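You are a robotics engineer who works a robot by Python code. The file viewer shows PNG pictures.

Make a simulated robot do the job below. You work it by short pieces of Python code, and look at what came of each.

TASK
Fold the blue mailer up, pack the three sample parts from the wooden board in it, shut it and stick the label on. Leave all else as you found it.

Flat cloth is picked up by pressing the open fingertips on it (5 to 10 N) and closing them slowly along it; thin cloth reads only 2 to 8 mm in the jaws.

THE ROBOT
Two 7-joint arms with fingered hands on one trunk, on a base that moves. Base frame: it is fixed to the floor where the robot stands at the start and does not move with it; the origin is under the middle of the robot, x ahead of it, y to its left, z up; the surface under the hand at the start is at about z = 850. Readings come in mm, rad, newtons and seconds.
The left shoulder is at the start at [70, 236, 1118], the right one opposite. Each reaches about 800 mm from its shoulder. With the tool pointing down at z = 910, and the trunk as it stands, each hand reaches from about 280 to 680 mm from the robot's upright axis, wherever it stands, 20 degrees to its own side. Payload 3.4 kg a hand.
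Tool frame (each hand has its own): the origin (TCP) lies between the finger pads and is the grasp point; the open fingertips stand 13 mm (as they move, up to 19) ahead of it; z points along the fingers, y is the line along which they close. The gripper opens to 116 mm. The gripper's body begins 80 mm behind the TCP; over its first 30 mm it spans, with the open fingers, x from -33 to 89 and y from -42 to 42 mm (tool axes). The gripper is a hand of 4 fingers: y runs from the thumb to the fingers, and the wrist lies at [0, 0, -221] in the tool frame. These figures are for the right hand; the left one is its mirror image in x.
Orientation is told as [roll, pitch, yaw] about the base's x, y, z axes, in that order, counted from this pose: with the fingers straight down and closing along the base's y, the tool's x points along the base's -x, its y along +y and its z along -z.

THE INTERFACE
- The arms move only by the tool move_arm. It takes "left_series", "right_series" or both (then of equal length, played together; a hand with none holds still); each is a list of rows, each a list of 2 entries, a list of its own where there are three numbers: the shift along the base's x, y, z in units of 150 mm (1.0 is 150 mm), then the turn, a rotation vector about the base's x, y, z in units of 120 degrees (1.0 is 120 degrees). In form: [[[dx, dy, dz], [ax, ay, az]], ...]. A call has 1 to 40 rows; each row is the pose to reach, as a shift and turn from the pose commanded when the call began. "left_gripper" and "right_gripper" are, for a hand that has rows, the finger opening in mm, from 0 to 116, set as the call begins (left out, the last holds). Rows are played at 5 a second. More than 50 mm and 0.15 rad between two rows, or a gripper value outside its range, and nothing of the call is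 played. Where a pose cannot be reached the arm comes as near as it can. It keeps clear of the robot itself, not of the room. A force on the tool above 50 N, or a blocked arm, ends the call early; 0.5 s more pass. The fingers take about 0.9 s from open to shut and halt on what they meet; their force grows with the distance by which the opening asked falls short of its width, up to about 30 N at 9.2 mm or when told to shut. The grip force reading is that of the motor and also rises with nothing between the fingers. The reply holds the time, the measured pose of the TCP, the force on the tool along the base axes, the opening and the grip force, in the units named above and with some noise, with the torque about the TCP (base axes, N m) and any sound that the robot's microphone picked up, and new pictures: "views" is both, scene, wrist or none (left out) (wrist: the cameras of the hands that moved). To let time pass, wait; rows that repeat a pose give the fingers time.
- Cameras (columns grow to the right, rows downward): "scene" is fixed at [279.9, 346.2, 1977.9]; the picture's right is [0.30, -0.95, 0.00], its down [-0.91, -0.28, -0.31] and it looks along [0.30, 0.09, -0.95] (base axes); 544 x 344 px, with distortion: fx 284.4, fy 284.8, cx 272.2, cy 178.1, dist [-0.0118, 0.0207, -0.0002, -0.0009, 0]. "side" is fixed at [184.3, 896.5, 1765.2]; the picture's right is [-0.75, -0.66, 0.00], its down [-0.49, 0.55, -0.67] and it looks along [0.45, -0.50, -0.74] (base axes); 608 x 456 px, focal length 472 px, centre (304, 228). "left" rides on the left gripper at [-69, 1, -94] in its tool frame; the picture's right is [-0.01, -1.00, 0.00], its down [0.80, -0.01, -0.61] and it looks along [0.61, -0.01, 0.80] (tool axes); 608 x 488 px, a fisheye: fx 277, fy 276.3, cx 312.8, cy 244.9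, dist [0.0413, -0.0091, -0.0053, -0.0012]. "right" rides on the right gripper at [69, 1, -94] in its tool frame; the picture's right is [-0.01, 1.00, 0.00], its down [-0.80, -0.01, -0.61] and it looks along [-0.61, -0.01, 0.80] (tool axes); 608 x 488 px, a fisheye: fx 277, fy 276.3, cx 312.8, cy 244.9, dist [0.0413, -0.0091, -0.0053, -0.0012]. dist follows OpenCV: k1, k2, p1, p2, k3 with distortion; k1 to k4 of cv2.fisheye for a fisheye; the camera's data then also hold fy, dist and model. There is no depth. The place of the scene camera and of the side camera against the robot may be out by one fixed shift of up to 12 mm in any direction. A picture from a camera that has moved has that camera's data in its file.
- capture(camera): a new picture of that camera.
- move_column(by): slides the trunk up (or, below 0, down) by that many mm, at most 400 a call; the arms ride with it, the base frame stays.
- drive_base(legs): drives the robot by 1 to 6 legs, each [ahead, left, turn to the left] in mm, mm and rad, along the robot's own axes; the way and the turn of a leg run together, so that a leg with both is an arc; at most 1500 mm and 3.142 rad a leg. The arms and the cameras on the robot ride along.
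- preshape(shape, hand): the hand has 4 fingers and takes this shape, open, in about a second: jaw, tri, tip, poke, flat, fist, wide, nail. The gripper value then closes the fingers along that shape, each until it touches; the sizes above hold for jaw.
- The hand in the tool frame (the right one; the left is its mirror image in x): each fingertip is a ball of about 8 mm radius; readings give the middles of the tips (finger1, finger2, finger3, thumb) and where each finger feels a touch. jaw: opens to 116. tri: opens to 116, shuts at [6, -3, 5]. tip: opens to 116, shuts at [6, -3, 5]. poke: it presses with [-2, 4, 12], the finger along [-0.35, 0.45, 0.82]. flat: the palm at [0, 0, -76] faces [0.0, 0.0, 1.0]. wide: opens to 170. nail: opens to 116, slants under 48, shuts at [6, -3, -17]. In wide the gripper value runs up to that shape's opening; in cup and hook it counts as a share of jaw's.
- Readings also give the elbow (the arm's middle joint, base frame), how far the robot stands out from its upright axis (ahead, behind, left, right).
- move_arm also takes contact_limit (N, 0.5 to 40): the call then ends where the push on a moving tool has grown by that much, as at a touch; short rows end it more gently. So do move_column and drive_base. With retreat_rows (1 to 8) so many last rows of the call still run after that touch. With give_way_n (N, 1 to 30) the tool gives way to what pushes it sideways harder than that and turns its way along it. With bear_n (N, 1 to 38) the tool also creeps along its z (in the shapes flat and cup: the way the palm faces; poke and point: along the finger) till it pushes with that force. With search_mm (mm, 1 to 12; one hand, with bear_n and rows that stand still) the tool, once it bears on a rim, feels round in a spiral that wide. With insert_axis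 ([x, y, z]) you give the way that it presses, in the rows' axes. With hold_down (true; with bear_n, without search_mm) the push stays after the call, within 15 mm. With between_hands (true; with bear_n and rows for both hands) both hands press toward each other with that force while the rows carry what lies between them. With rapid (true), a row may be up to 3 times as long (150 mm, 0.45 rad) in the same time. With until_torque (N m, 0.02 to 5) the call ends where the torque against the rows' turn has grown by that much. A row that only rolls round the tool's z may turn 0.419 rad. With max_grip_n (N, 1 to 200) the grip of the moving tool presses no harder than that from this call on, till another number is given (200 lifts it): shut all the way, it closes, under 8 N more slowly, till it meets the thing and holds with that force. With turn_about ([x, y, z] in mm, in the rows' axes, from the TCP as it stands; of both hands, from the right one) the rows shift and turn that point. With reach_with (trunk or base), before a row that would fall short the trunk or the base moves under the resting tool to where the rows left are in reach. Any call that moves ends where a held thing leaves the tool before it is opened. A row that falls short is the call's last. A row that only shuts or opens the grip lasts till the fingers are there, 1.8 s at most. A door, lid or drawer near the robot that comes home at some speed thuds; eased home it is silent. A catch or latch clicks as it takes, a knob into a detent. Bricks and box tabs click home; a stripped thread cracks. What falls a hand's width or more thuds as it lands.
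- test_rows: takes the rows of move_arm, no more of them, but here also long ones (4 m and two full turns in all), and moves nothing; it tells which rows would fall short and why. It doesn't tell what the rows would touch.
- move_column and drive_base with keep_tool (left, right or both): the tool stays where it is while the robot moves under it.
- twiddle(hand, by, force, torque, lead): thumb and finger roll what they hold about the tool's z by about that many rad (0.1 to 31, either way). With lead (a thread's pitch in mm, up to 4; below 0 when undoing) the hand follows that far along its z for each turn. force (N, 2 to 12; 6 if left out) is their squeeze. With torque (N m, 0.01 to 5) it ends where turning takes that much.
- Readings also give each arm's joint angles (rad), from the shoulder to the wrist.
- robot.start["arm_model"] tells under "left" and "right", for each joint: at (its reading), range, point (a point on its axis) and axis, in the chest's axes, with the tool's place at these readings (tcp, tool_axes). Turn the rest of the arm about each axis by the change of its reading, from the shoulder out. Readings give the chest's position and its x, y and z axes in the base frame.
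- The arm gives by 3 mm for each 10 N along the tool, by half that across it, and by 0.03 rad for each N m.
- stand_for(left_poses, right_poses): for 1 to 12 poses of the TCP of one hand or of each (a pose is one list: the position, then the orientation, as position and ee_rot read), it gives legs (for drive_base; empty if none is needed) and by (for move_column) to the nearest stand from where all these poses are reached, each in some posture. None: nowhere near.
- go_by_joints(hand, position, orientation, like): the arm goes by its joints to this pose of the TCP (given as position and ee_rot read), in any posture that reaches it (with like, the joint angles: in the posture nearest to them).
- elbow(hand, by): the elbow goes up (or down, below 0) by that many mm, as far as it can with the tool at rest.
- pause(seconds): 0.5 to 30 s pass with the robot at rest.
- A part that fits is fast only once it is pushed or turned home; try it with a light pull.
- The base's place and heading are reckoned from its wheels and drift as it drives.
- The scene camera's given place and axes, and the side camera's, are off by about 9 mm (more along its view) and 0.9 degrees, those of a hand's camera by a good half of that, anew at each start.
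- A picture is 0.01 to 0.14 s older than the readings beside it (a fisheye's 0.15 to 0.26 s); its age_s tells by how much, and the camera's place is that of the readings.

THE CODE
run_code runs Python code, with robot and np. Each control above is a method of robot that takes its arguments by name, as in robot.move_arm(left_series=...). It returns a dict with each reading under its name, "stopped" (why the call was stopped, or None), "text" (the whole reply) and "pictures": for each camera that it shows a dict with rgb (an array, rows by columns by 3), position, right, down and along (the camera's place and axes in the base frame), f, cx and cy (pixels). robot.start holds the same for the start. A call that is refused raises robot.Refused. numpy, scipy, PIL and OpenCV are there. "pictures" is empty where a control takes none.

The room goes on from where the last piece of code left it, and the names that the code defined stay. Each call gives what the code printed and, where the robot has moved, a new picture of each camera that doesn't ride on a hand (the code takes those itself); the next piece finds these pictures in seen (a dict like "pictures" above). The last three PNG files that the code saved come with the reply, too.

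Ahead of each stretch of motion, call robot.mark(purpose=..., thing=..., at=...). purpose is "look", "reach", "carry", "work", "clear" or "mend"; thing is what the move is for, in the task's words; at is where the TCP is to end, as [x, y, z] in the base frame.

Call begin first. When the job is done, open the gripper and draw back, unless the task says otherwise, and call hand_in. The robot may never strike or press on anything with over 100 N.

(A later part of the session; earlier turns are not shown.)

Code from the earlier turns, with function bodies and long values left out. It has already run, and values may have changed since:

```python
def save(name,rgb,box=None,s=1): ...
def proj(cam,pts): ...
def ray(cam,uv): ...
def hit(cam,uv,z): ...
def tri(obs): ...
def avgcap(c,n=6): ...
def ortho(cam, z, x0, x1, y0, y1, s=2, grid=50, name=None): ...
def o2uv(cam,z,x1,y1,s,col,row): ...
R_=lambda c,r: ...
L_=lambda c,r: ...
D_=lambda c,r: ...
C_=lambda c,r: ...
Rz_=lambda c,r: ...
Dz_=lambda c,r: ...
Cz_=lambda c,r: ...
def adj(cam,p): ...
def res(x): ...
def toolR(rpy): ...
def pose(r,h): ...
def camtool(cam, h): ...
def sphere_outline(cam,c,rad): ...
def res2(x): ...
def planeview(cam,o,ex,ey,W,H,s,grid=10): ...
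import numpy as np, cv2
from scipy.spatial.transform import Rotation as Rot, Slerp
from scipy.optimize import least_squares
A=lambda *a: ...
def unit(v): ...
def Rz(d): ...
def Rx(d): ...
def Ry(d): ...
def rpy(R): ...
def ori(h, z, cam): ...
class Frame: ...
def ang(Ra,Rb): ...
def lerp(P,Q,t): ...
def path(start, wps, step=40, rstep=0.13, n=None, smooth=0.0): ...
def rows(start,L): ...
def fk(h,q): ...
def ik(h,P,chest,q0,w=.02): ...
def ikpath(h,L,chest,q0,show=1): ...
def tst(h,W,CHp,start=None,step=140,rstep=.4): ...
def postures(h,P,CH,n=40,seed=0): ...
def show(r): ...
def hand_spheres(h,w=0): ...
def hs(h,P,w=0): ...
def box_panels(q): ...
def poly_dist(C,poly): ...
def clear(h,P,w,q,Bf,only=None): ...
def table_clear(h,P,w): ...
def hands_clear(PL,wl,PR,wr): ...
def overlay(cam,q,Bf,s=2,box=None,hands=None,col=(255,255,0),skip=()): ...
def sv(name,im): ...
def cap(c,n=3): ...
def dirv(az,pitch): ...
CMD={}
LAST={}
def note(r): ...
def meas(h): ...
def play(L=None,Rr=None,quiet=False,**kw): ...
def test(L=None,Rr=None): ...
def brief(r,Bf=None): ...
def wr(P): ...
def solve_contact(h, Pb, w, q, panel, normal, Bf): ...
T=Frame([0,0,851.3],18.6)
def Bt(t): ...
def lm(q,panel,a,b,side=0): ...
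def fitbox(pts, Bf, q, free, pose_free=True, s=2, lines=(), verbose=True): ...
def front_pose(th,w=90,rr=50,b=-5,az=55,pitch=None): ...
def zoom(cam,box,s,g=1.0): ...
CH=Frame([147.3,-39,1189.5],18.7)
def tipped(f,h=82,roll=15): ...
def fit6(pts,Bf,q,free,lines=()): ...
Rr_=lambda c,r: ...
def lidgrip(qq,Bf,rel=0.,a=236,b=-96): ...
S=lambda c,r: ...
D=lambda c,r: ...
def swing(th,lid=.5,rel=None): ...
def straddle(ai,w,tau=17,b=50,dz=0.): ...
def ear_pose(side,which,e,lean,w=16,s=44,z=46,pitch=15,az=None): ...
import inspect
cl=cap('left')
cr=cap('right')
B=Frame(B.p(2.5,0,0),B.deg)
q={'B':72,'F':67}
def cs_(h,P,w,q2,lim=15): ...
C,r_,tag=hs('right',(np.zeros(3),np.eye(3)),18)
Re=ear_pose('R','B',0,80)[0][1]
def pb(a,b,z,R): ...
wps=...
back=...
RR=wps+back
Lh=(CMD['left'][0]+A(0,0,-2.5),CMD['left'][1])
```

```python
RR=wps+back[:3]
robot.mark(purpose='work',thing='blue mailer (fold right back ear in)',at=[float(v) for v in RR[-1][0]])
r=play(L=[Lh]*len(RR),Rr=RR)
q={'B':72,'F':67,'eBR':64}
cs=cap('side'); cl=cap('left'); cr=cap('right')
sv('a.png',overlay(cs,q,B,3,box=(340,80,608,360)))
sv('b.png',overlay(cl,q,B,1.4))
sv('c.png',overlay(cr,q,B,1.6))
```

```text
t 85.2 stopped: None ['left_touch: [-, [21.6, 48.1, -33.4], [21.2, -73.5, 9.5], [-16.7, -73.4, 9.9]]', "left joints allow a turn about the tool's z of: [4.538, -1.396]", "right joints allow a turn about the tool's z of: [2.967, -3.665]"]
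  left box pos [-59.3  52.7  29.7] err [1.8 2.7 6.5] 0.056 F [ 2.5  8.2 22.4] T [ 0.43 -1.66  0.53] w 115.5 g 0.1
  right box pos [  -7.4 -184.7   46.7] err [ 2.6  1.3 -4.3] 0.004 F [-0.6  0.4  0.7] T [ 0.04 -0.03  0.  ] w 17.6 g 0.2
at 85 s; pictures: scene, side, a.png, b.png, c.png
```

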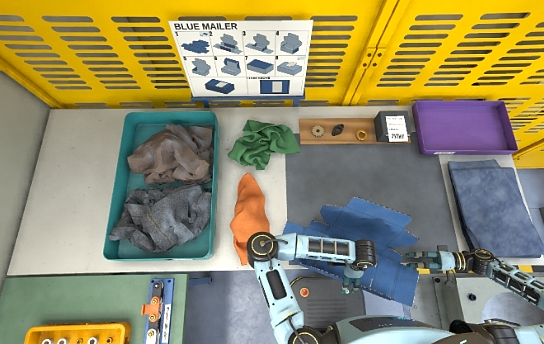

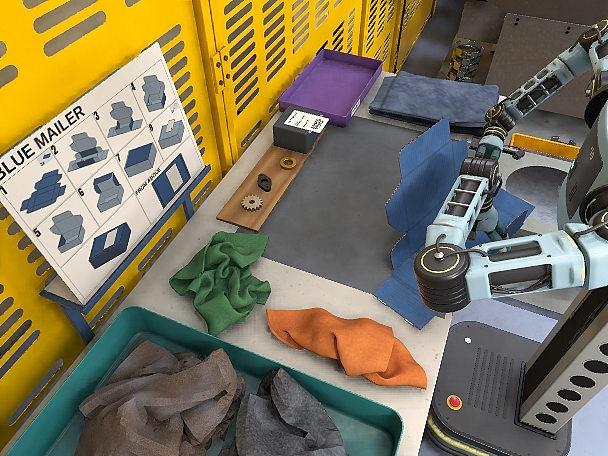

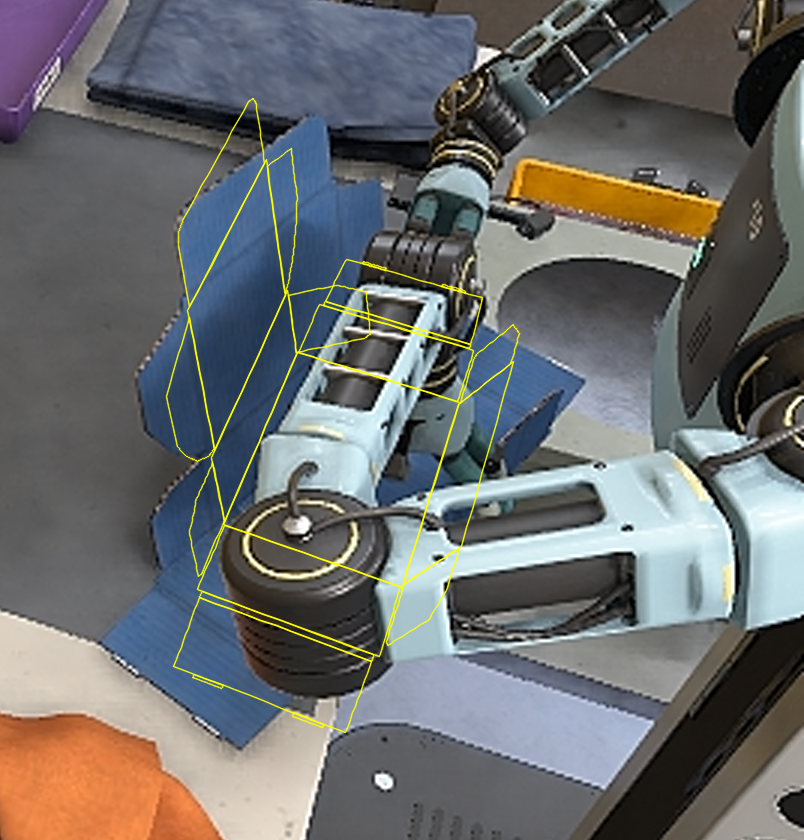

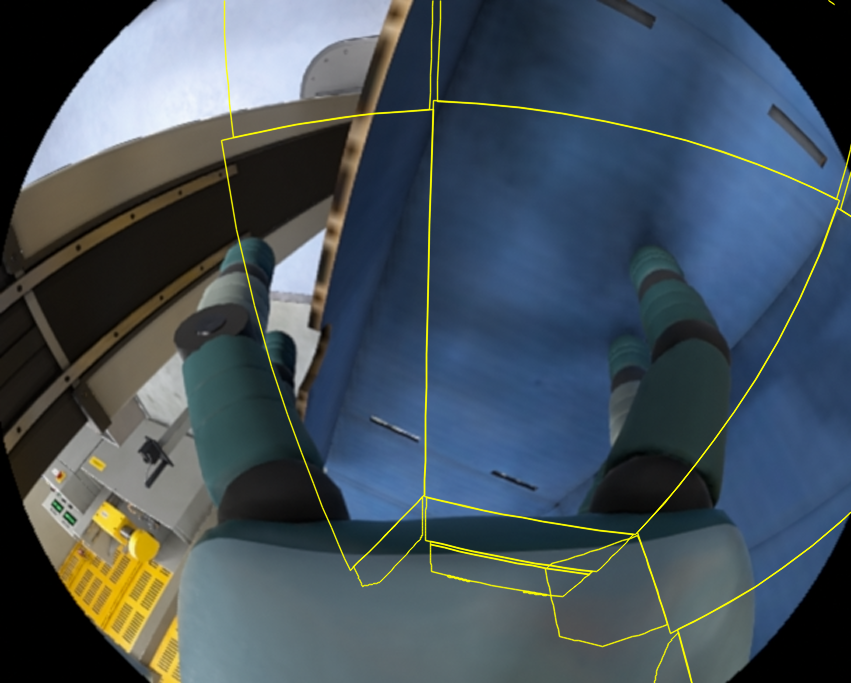

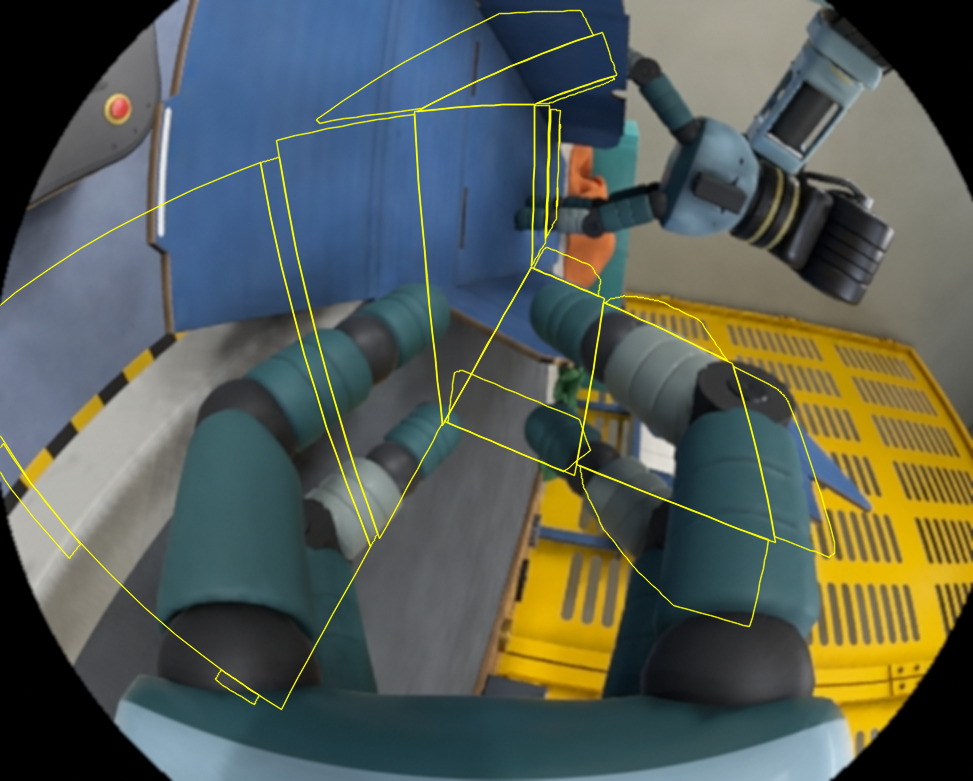

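```python
cc=cap('scene')
sv('a.png',zoom(cs,(340,80,608,360),4,0.8))
sv('b.png',zoom(cc,(260,180,460,320),6,0.8))
sv('c.png',zoom(cr,(0,0,608,488),2,0.8))
print(LAST.keys() if hasattr(LAST,'keys') else LAST)
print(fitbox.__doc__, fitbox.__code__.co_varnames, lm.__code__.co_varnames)
```

```text
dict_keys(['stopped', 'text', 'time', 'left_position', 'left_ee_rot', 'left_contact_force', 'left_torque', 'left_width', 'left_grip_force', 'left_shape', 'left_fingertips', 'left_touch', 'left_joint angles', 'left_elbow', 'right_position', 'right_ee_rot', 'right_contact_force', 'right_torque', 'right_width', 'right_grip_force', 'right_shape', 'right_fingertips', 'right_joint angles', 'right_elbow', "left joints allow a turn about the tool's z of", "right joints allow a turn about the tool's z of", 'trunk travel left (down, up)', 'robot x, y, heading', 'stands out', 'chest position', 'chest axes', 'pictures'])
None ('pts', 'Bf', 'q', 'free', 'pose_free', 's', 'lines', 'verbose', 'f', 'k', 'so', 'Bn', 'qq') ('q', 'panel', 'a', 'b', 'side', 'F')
at 85 s; pictures: a.png, b.png, c.png
```

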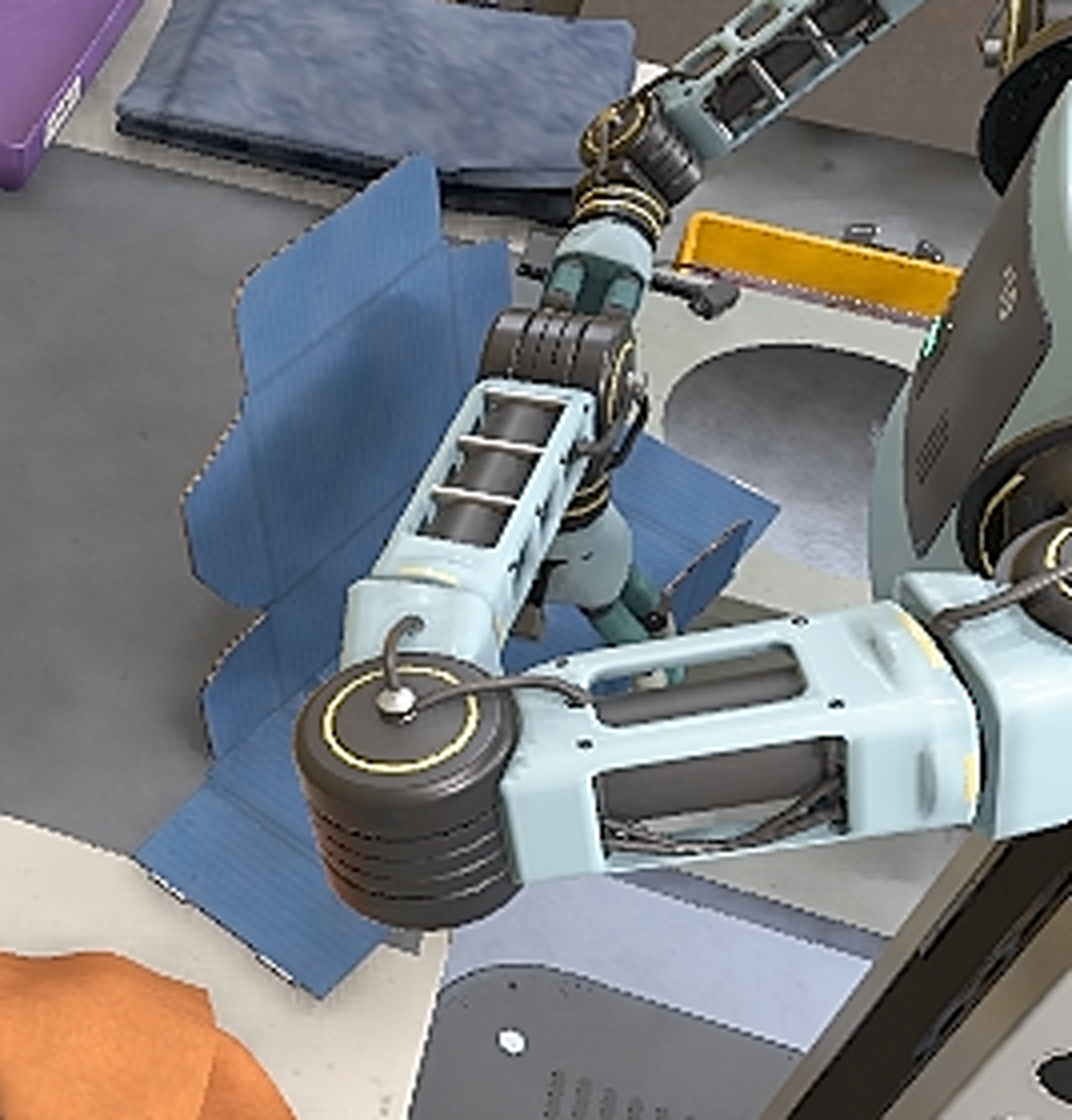

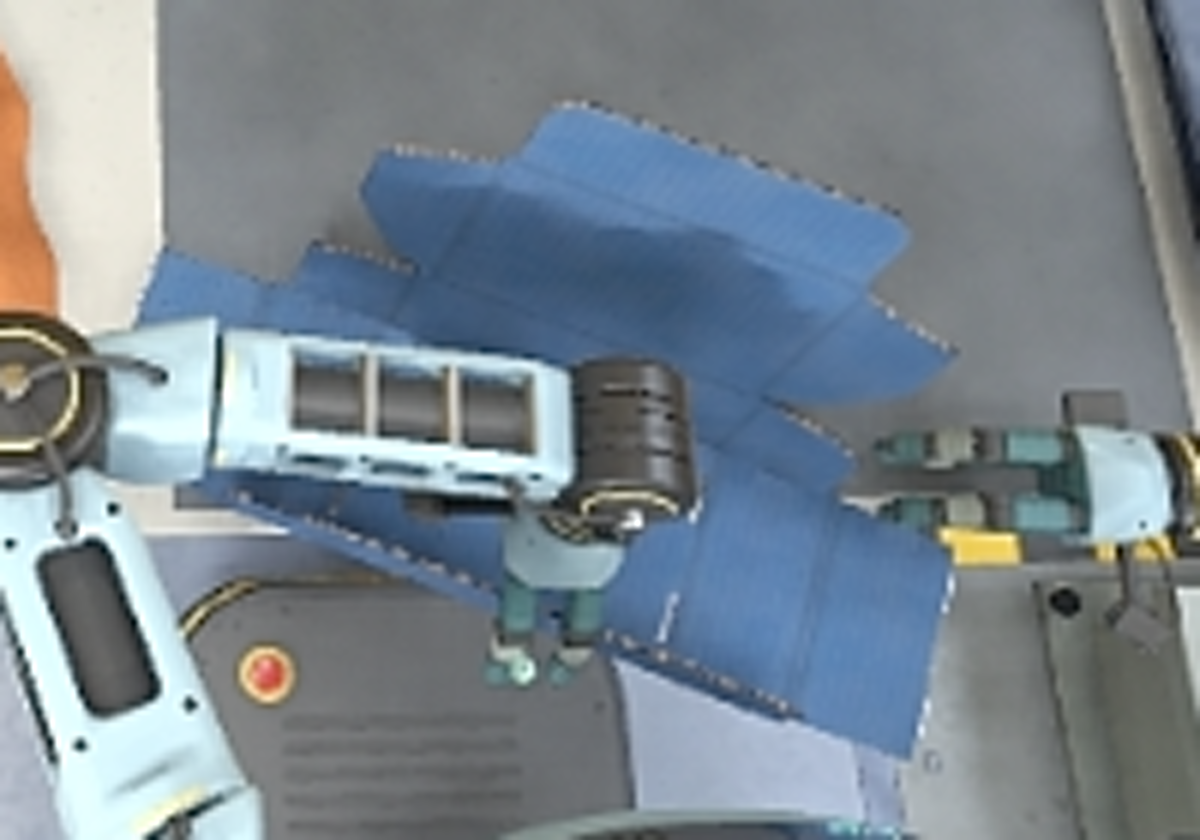

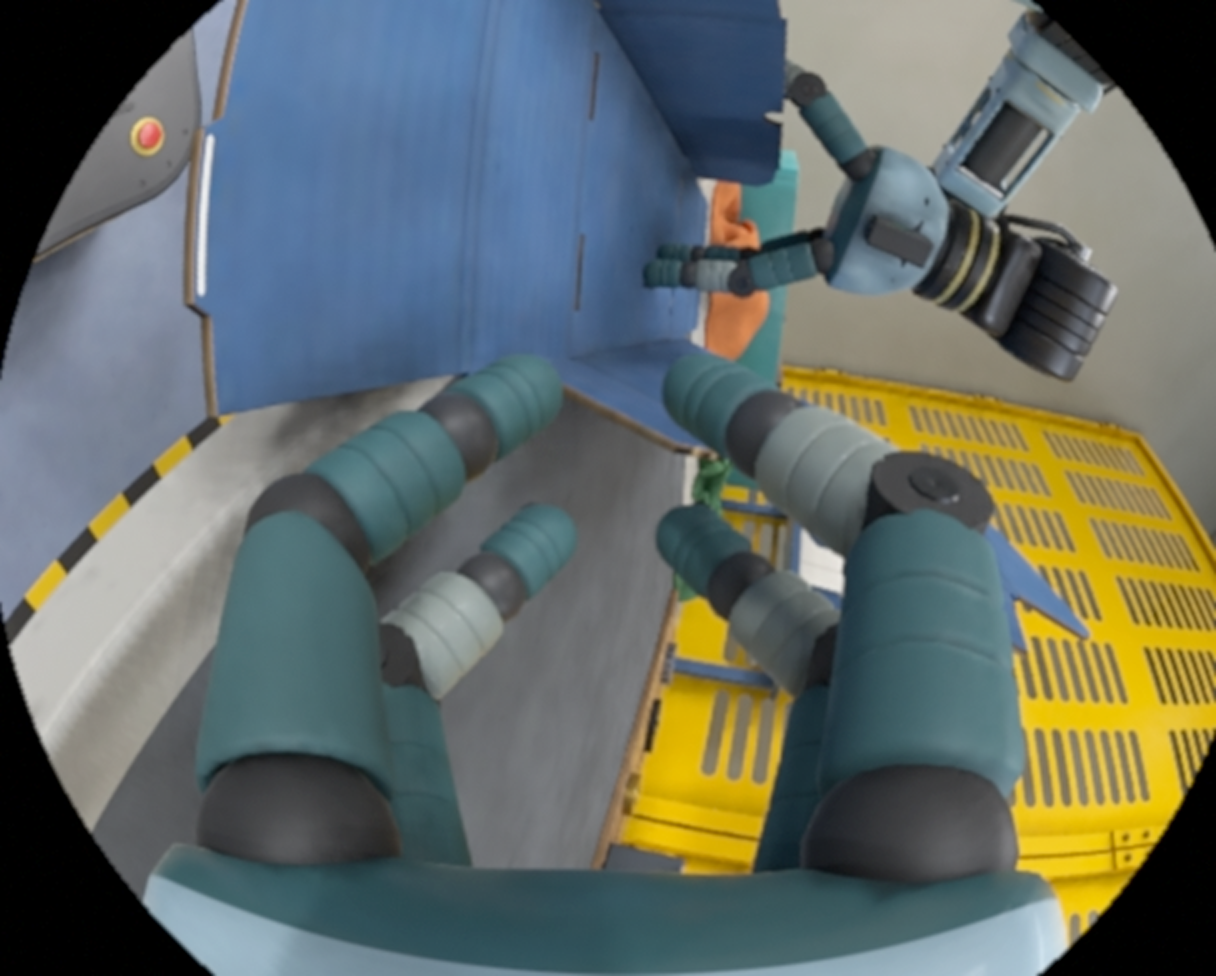

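```python
PN=box_panels({})
for k in ('iL','iR','eBR','eFR','dR','tuck','lid','oR','sR','F','B'): print(k,np.round(PN[k][:,:2],1).tolist())
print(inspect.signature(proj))
def fitb(obs,B0,q0,free=(),pose=True):
    # obs: (cam,panel,a,b,(u,v),weight,side)
    def mk(x):
        Bn=Frame(B0.o+A(x[0],x[1],0),B0.deg+x[2]) if pose else B0
        qq=dict(q0); 
        for i,k in enumerate(free): qq[k]=x[3+i]
        return Bn,qq
    def f(x):
        Bn,qq=mk(x); o=[]
        for cam,pn,a,b,uv,w,sd in obs:
            p=Bn.p(*lm(qq,pn,a,b,sd)); o+=list(w*(np.ravel(proj(cam,p))[:2]-np.array(uv)))
        return np.array(o+[1e-4*v for v in x[:3]])
    so=least_squares(f,[0,0,0]+[q0.get(k,0) for k in free]); Bn,qq=mk(so.x)
    print('T',np.round(T.inv(Bn.o),1),'yaw',round(Bn.deg-T.deg,1),{k:round(float(v),1) for k,v in qq.items()},'res',np.round(so.fun[:-3],1))
    return Bn,qq
def Z(u,v,box,s): return ((u+.5)/s-.5+box[0],(v+.5)/s-.5+box[1])
print(lm({},'iL',70,263,0),lm({},'iL',70,263,1),lm({},'iL',70,263,-1))
```

```text
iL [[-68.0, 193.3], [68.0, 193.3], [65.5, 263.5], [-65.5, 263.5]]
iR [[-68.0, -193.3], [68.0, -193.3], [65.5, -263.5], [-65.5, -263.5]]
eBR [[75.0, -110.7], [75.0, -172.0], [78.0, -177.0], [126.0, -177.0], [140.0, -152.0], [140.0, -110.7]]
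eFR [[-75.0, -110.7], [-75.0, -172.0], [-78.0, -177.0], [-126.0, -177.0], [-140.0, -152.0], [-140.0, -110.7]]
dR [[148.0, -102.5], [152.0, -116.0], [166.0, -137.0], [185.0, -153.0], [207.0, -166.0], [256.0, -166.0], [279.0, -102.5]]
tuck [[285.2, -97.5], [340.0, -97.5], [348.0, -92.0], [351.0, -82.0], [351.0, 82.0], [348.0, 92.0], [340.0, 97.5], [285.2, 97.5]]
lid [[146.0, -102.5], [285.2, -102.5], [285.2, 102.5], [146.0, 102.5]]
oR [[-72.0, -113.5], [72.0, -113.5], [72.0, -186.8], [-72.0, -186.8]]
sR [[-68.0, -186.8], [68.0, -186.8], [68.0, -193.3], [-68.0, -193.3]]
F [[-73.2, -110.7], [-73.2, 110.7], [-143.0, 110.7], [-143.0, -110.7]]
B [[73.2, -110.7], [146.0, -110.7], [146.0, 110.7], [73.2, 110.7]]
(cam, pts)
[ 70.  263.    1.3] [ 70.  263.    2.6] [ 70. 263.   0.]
at 85 s; pictures: none, as the robot has not moved
```

```python
bs=(340,80);bc=(260,180)
obs=[(cc,'iL',65.5,263.5,Z(165,248,bc,6),1,1),(cc,'iR',65.5,-263.5,Z(955,562,bc,6),1,1),(cc,'iR',-65.5,-263.5,Z(908,760,bc,6),1,1),
(cc,'dR',256,-166,Z(957,350,bc,6),1,0),(cc,'dL',256,166,Z(385,150,bc,6),1,0),
(cs,'iL',65.5,263.5,Z(133,858,bs,4),1,1),(cs,'iL',-65.5,263.5,Z(322,998,bs,4),1,1),(cs,'iR',-65.5,-263.5,Z(780,512,bs,4),1,1),
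(cs,'eFR',-126,-177,Z(750,520,bs,4),1,0),(cs,'dR',256,-166,Z(507,242,bs,4),1,0),
(cr,'iR',65.5,-263.5,Z(213,417,(0,0),2),.3,1)]
Bn,qn=fitb(obs,B,{'B':72,'F':80},free=('B','F'))
sv('a.png',overlay(cc,qn,Bn,5,box=(260,180,460,320)))
sv('b.png',overlay(cl,qn,Bn,1.4))
sv('c.png',overlay(cr,qn,Bn,1.6))
```

```text
T [405.  -59.3   0. ] yaw -21.6 {'B': 70.3, 'F': 96.0} res [-0.6  0.2 -0.6 -3.   0.1 -0.3  0.   0.7 -0.5 -0.7 -0.1  0.1 -0.3  0.6  0.3 -0.7 -0.3  0.7 -0.  -0.7 -1.3 -0.6]
at 85 s; pictures: a.png, b.png, c.png
```

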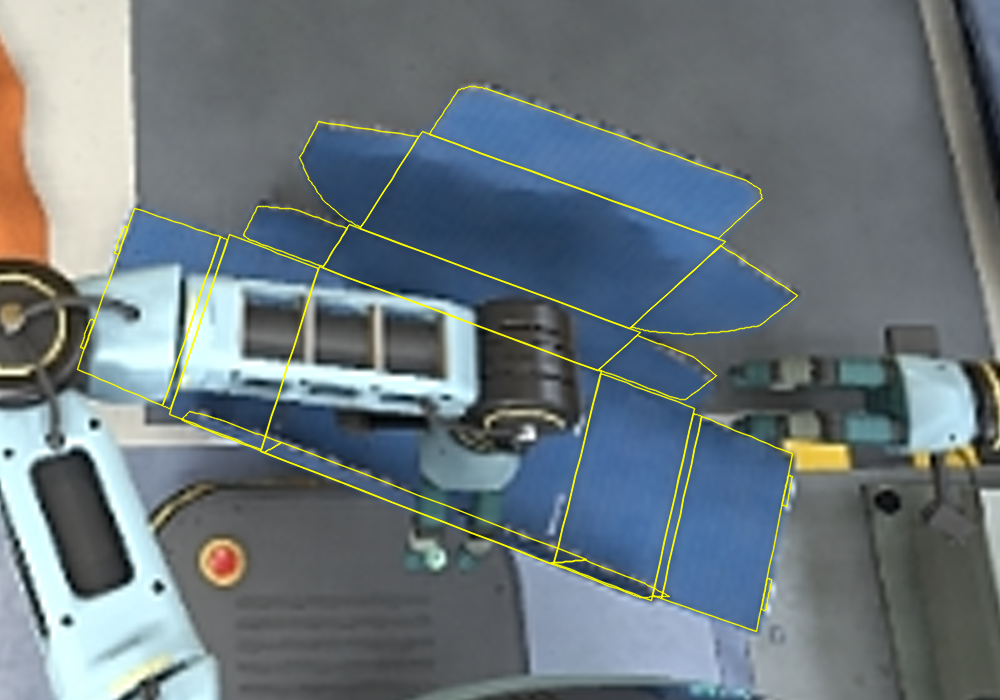

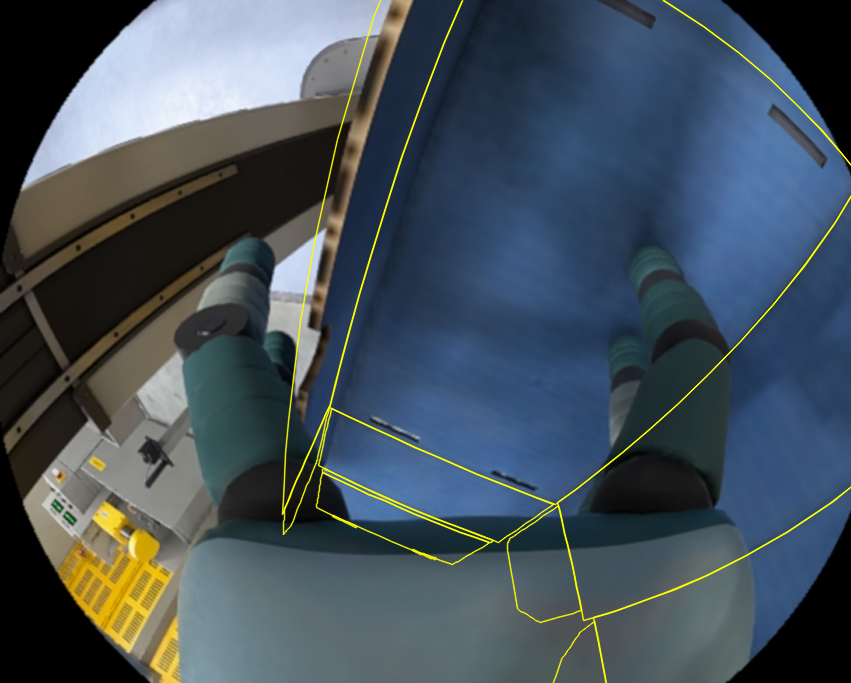

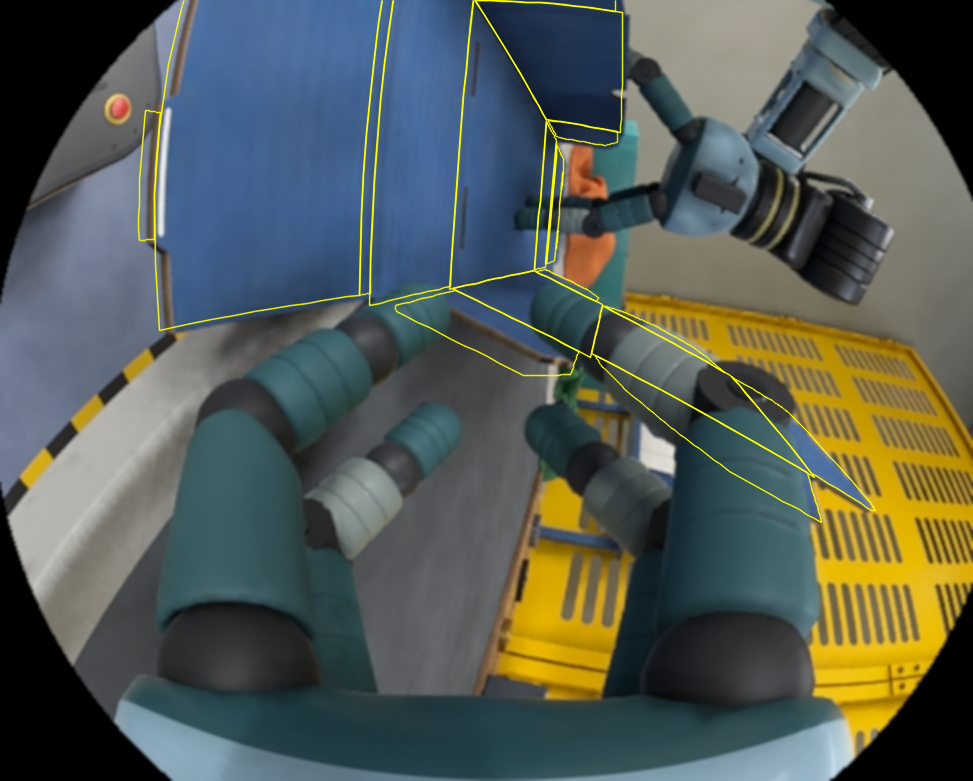

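```python
B=Bn; q={'B':70,'F':96,'eBR':10}
print('R',np.round(B.I(CMD['right'])[0],1),np.round(B.I(meas('right'))[0],1),'L',np.round(B.I(meas('left'))[0],1))
sv('c.png',overlay(cr,q,B,1.6))
def ear2(side,which,e,lean,z,pitch,az,s=52,w=0,ec=72,Bf=None):
    h='right' if side=='R' else 'left'; sg=-1 if side=='R' else 1; sa=1 if which=='B' else -1
    k='e'+which+side; qq={which:lean,k:e}; F=box_panels(qq,True)[k]
    n=-F[1][:,2]; n=unit(A(n[0],n[1],0))
    # point of the ear at radius s and height z
    p0=F[0]+F[1]@A(sa*73.2,sg*(110.7+s),0); u=F[1]@A(sa,0,0); c=p0+u*(z-p0[2])/u[2]
    R=ori(h,dirv(az,pitch),[-1,0,0]); xs=R[:,0]*np.sign(R[0,0])
    off=np.interp(e,[0,ec-27,ec,ec+33],[19,10,-6,-19])*sa
    P=(c+off*xs-5*R[:,2],R); P[0][2]=z
    return solve_contact(h,P,w,qq,k,n,B)[0],qq
SH={'right':CH.p(67,-236,0),'left':CH.p(67,236,0)}
EB=[]
for e,lean,z,p in [(10,72,29,35),(30,80,29,35),(50,82,31,32),(70,78,36,25),(90,72,41,18),(110,66,44,15),(128,62,45,15)]:
    Pb,qq=ear2('R','B',e,lean,z,p,106); P=B.P(*Pb); EB.append(P); q2=dict(q); q2.update(qq)
    print(e,np.round(Pb[0],1),cs_('right',P,0,q2),round(float(table_clear('right',P,0)[0]),1),hands_clear(CMD['left'],116,P,0),round(np.linalg.norm(wr(P)-SH['right'])))
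```

```text
R [  86.4 -211.1   51. ] [  88.4 -209.    46.7] L [-37.1  -0.9  29.7]
10 [ 104.7 -165.4   29. ] {'eBR': (-0.2, 4)} 6.7 146.6 313
30 [  80.1 -165.9   29. ] {'eBR': (-0.2, 7), 'oR': (11.6, 7), 'sR': (14.7, 3), 'iR': (9.1, 3)} 6.7 136.6 294
50 [  57.  -161.1   31. ] {'eBR': (-0.4, 7), 'oR': (8.8, 7), 'sR': (9.6, 3), 'iR': (8.8, 3)} 6.6 127.0 283
70 [  30.9 -144.3   36. ] {'eBR': (-0.2, 7), 'oR': (4.4, 3), 'sR': (6.5, 3), 'iR': (9.6, 3)} 7.0 111.4 280
90 [  20.1 -131.5   41. ] {'eBR': (-0.3, 7), 'oR': (5.2, 3), 'sR': (13.2, 3)} 7.8 99.6 290
110 [  18.4 -112.4   44. ] {'eBR': (-0.2, 7), 'oR': (6.6, 3)} 9.2 80.3 296
128 [ 26.8 -97.3  45. ] {'base': (11.7, 3), 'eBR': (-0.1, 7), 'oR': (7.6, 3)} 10.2 66.6 301
at 85 s; pictures: c.png
```

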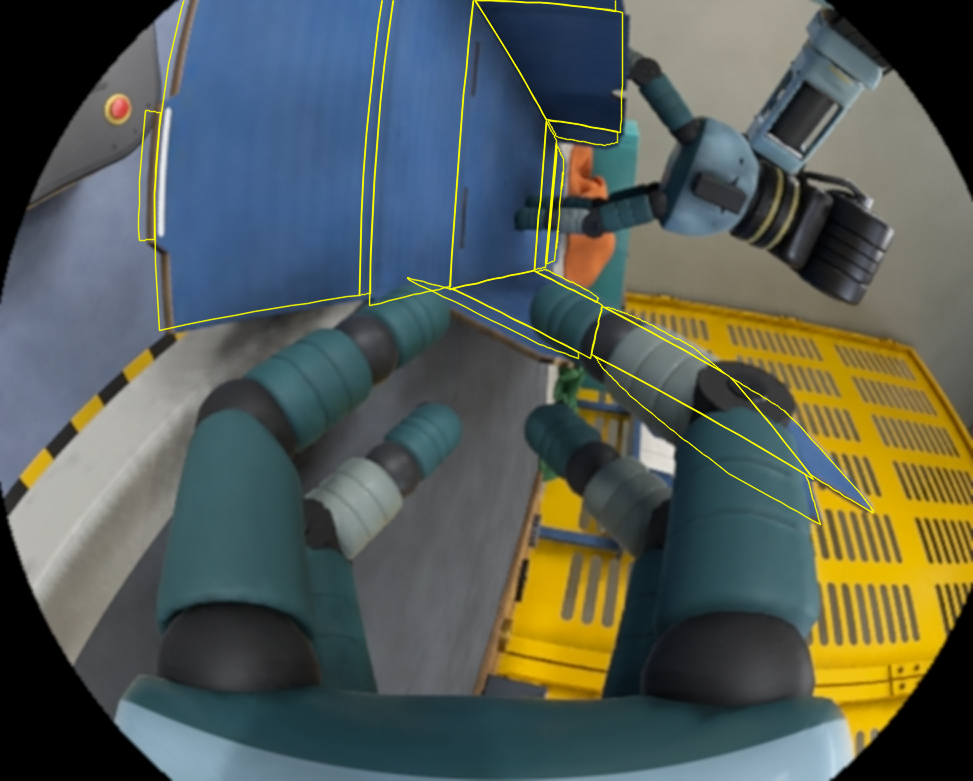

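```python
rr=[robot.capture(camera='side') for _ in range(4)]
print([k for k in rr[0].keys()][:12])
if 'right_position' in rr[0]:
    pm=np.mean([x['right_position'] for x in rr],0); print(B.inv(pm))
else: pm=meas('right')[0]
print(B.inv(pm)-B.inv(CMD['right'][0]))
```

```text
['stopped', 'text', 'taken', 'pictures']
[ 2.018  2.012 -4.3  ]
at 85 s; pictures: none, as the robot has not moved
```

```python
CMD['right']=(CMD['right'][0]+A(0,0,-3),CMD['right'][1])
pre=[(B.p(108,-200,40),lerp(CMD['right'],EB[0],.4)[1]),(B.p(120,-180,32),lerp(CMD['right'],EB[0],.75)[1]),(B.p(116,-166,29),EB[0][1])]
for P in pre: print(cs_('right',P,8,{'B':70,'eBR':6}),table_clear('right',P,8))
RR=pre+[EB[0],lerp(EB[0],EB[1],.5),EB[1],lerp(EB[1],EB[2],.5),EB[2],EB[2],EB[2],EB[2]]
robot.mark(purpose='mend',thing='blue mailer (fold right back ear in, low push)',at=[float(v) for v in RR[-1][0]])
r=play(Rr=RR,right_gripper=0)
q={'B':80,'F':96,'eBR':50}
cs=cap('side'); cc=cap('scene'); cr=cap('right')
sv('a.png',overlay(cc,q,B,5,box=(260,180,460,320)))
sv('c.png',overlay(cr,q,B,1.6))
```

```text
{'eBR': (10.5, 7)} (np.float64(7.3), 3)
{'eBR': (8.6, 7)} (np.float64(3.6), 3)
{'eBR': (4.7, 7)} (np.float64(4.0), 3)
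Traceback (most recent call last):
  File "code66", line 6, in <module>
    r=play(Rr=RR,right_gripper=0)
Refused: row 1 steps farther than a row can; nothing moved
at 85 s; pictures: scene, side
```

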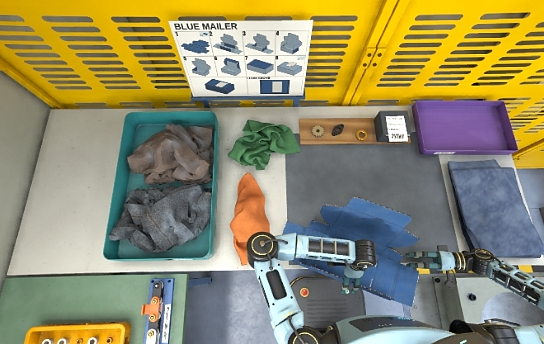

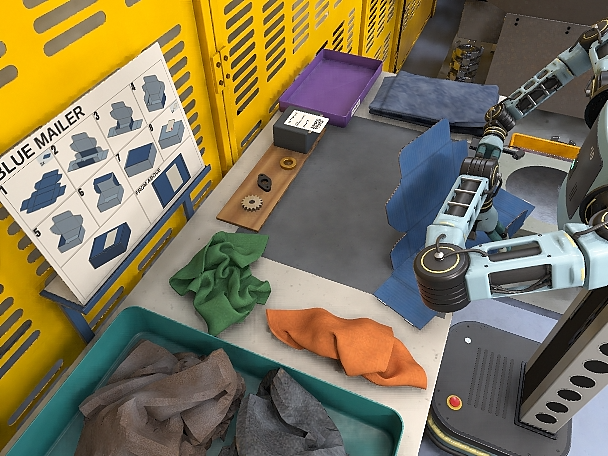

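```python
def dens(start,Ps,step=46,rstep=0.135):
    out=[];p=start
    for P in Ps:
        d=np.linalg.norm(P[0]-p[0]); a=np.linalg.norm(Rot.from_matrix(P[1]@p[1].T).as_rotvec())
        n=max(1,int(np.ceil(max(d/step,a/rstep))))
        out+=[lerp(p,P,(i+1)/n) for i in range(n)]; p=P
    return out
print(np.round(B.I(CMD['right'])[0],1), np.linalg.norm(Rot.from_matrix(EB[0][1]@CMD['right'][1].T).as_rotvec()))
pre=[(B.p(104,-204,43),lerp(CMD['right'],EB[0],.3)[1]),(B.p(120,-186,37),lerp(CMD['right'],EB[0],.62)[1]),(B.p(117,-167,32),lerp(CMD['right'],EB[0],.9)[1])]
RR=dens(CMD['right'],pre+[EB[0],lerp(EB[0],EB[1],.5),EB[1],lerp(EB[1],EB[2],.5),EB[2],EB[2],EB[2],EB[2]])
print(len(RR))
r=play(Rr=RR,right_gripper=0)
q={'B':80,'F':96,'eBR':50}
cs=cap('side'); cc=cap('scene'); cr=cap('right')
sv('a.png',overlay(cc,q,B,5,box=(260,180,460,320)))
sv('c.png',overlay(cr,q,B,1.6))
```

```text
[  86.4 -211.1   48. ] 0.3963070153716713
11
t 88.1 stopped: None ['left_mean force: [-0.93, 7.15, 23.73]', 'left_touch: [-, [20.8, 49.7, -33.3], [18.0, -72.8, 9.8], [-21.1, -71.8, 10.8]]', 'right_mean force: [0.52, -0.52, -0.03]', "right joints allow a turn about the tool's z of: [2.967, -4.363]"]
  left box pos [-35.6  -1.5  29. ] err [2.4 2.5 5.8] 0.051 F [-1.7  6.1 23.1] T [ 0.42 -1.63  0.41] w 115.2 g 0.2
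  right box pos [  56.1 -162.3   32.6] err [-0.9 -1.2  1.6] 0.002 F [ 0.9 -0.8  0. ] T [-0.02 -0.06  0.04] w 0.2 g 29.9
at 88 s; pictures: scene, side, a.png, c.png
```

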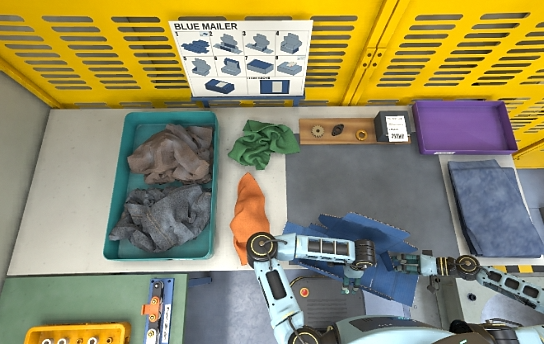

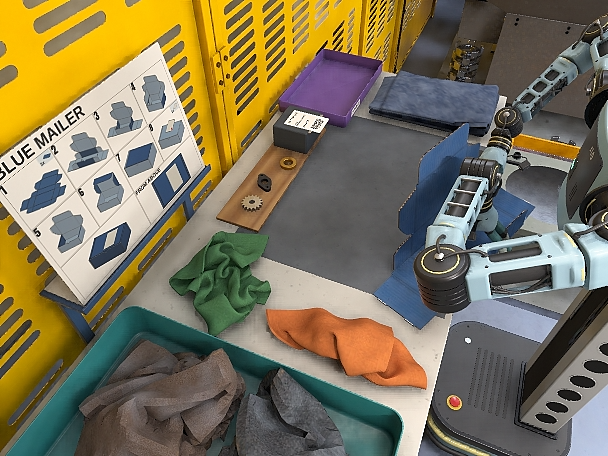

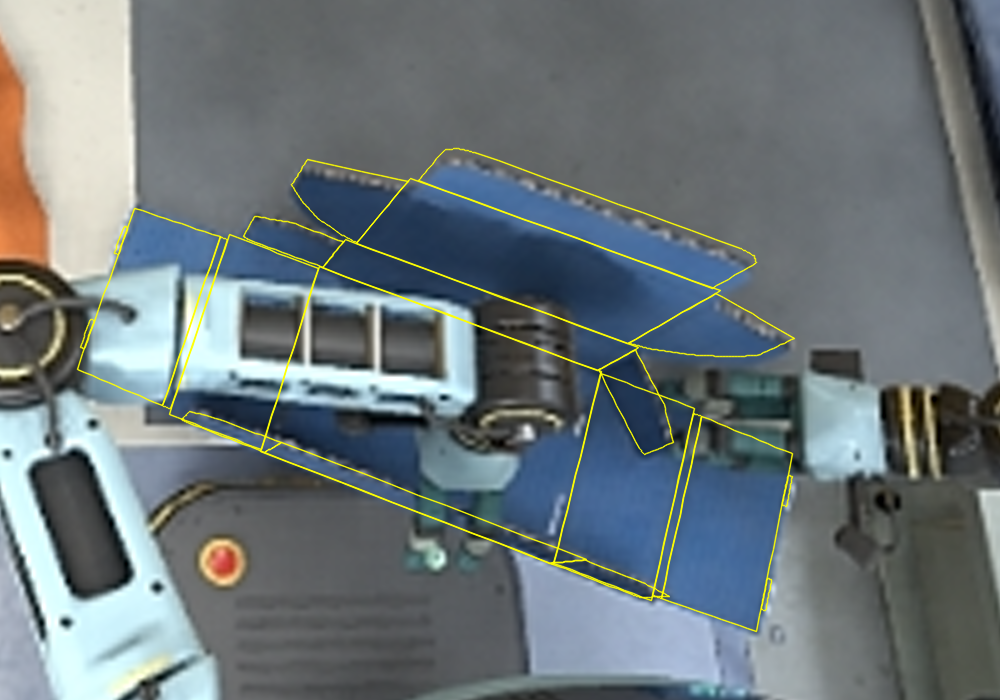

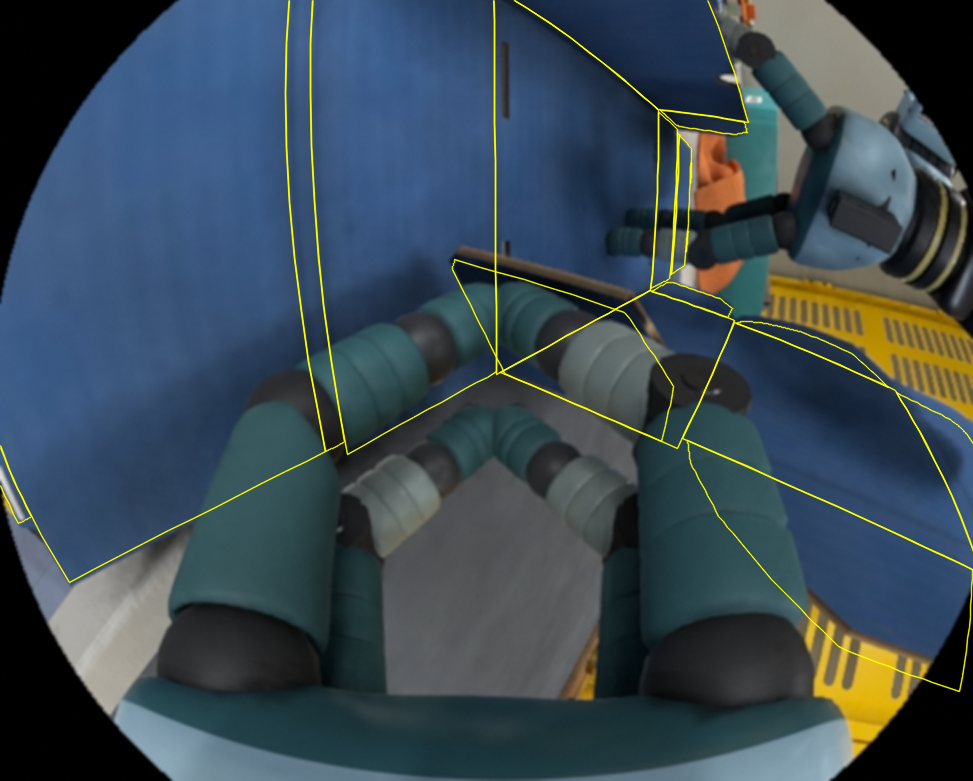

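```python
Pb,qq=ear2('R','B',135,58,45,15,106); Pe=B.P(*Pb); print(Pb[0], hands_clear(CMD['left'],116,Pe,0), cs_('right',Pe,0,dict(q,**qq)))
RR=dens(CMD['right'],[lerp(EB[2],EB[3],.5),EB[3],EB[4],EB[5],EB[6],Pe,Pe,Pe])
robot.mark(purpose='work',thing='blue mailer (fold right back ear in)',at=[float(v) for v in RR[-1][0]])
r=play(Rr=RR)
q={'B':58,'F':96,'eBR':135}
cs=cap('side'); cc=cap('scene'); cr=cap('right')
sv('a.png',overlay(cc,q,B,5,box=(260,180,460,320)))
sv('c.png',overlay(cr,q,B,1.6))
```

```text
[ 32.081 -92.979  45.   ] 63.8 {'base': (9.6, 3), 'B': (14.0, 3), 'eBR': (-0.1, 7), 'oR': (7.6, 3)}
t 90.0 stopped: None ['left_mean force: [-1.55, 3.82, 23.67]', 'left_touch: [-, [21.2, 47.7, -32.0], [18.2, -71.6, 9.4], [-17.4, -72.8, 9.4]]', 'right_mean force: [0.05, -0.6, 0.42]', "right joints allow a turn about the tool's z of: [2.094, -4.712]"]
  left box pos [-37.1  -2.9  28.1] err [0.9 1.1 4.9] 0.048 F [-1.3  4.4 22.8] T [ 0.5  -1.44  0.29] w 115.7 g 0.0
  right box pos [ 31.6 -94.   45.9] err [-0.5 -1.   0.9] 0.006 F [-1.  -1.  -0.1] T [ 0.03  0.02 -0.03] w 0.2 g 30.2
at 90 s; pictures: scene, side, a.png, c.png
```

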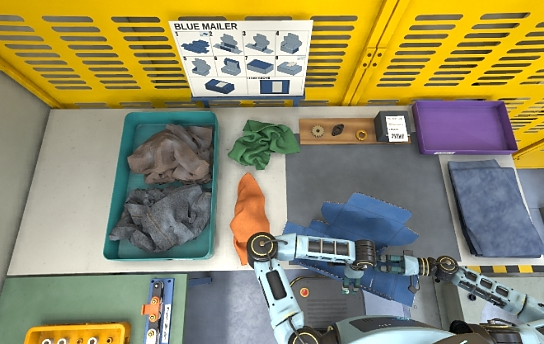

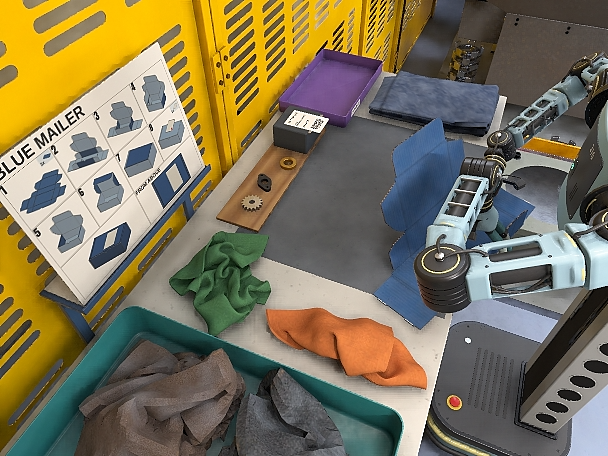

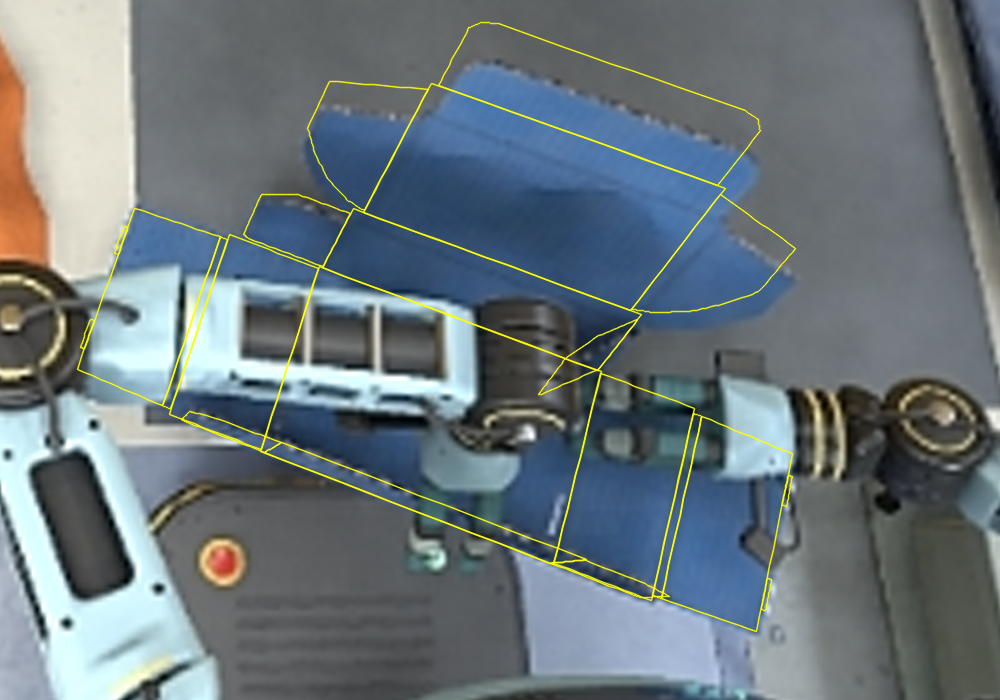

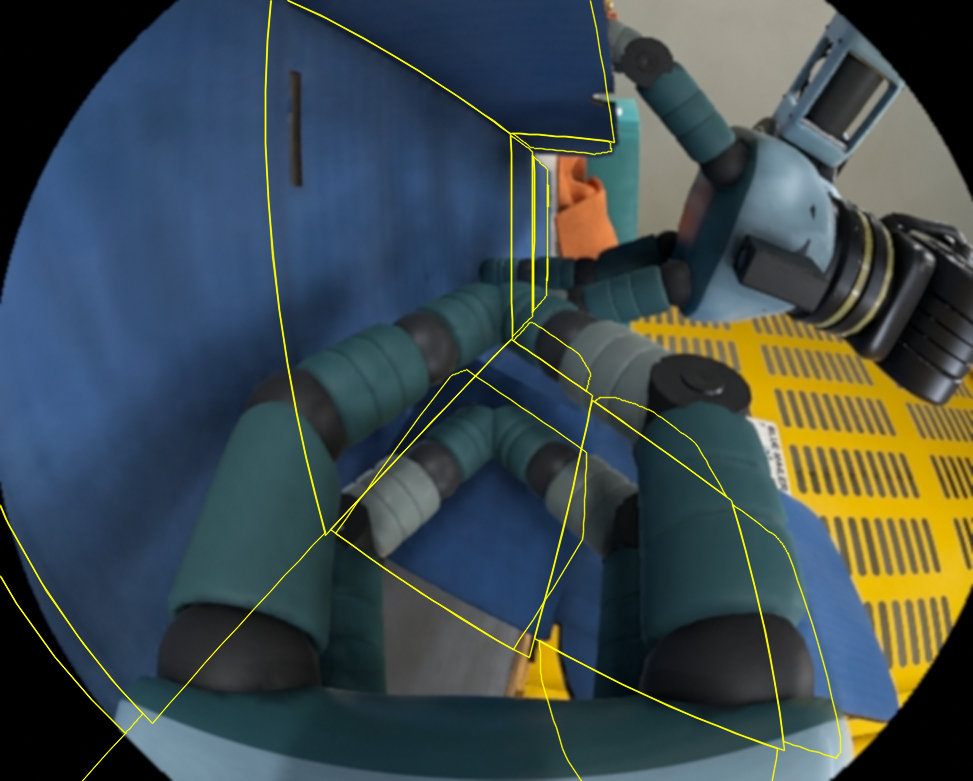

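```python
def wallpin(th,b,s=48,Bf=None,h='left'):
    Bf=Bf or B
    R=ori(h,dirv(0,th),[0,1,0])     # fingers point down along the front wall
    t=np.radians(th)
    return Bf.P(A(-73.2-s*np.cos(t),b,1.3+s*np.sin(t)),R)
Pm=B.I(meas('left')); Pc=B.I(CMD['left']); print(np.round(Pc[1],2))
tipm=Pm[0]+Pm[1]@A(0,-66,5); tipc=Pc[0]+Pc[1]@A(0,-66,5); print(tipm,tipc)
print(np.round(B.I(wallpin(65,-35))[1],2), np.round(B.I(straddle(3,116))[1],2))
```

```text
[[ 0.32 -0.91 -0.28]
 [-0.95 -0.31 -0.09]
 [-0.    0.29 -0.96]]
[22.063 17.981  6.927] [20.449 15.802 -0.9  ]
[[-0.   -0.91  0.42]
 [-1.   -0.    0.  ]
 [ 0.   -0.42 -0.91]] [[-0.   -0.96 -0.29]
 [-1.   -0.    0.  ]
 [-0.    0.29 -0.96]]
at 90 s; pictures: none, as the robot has not moved
```

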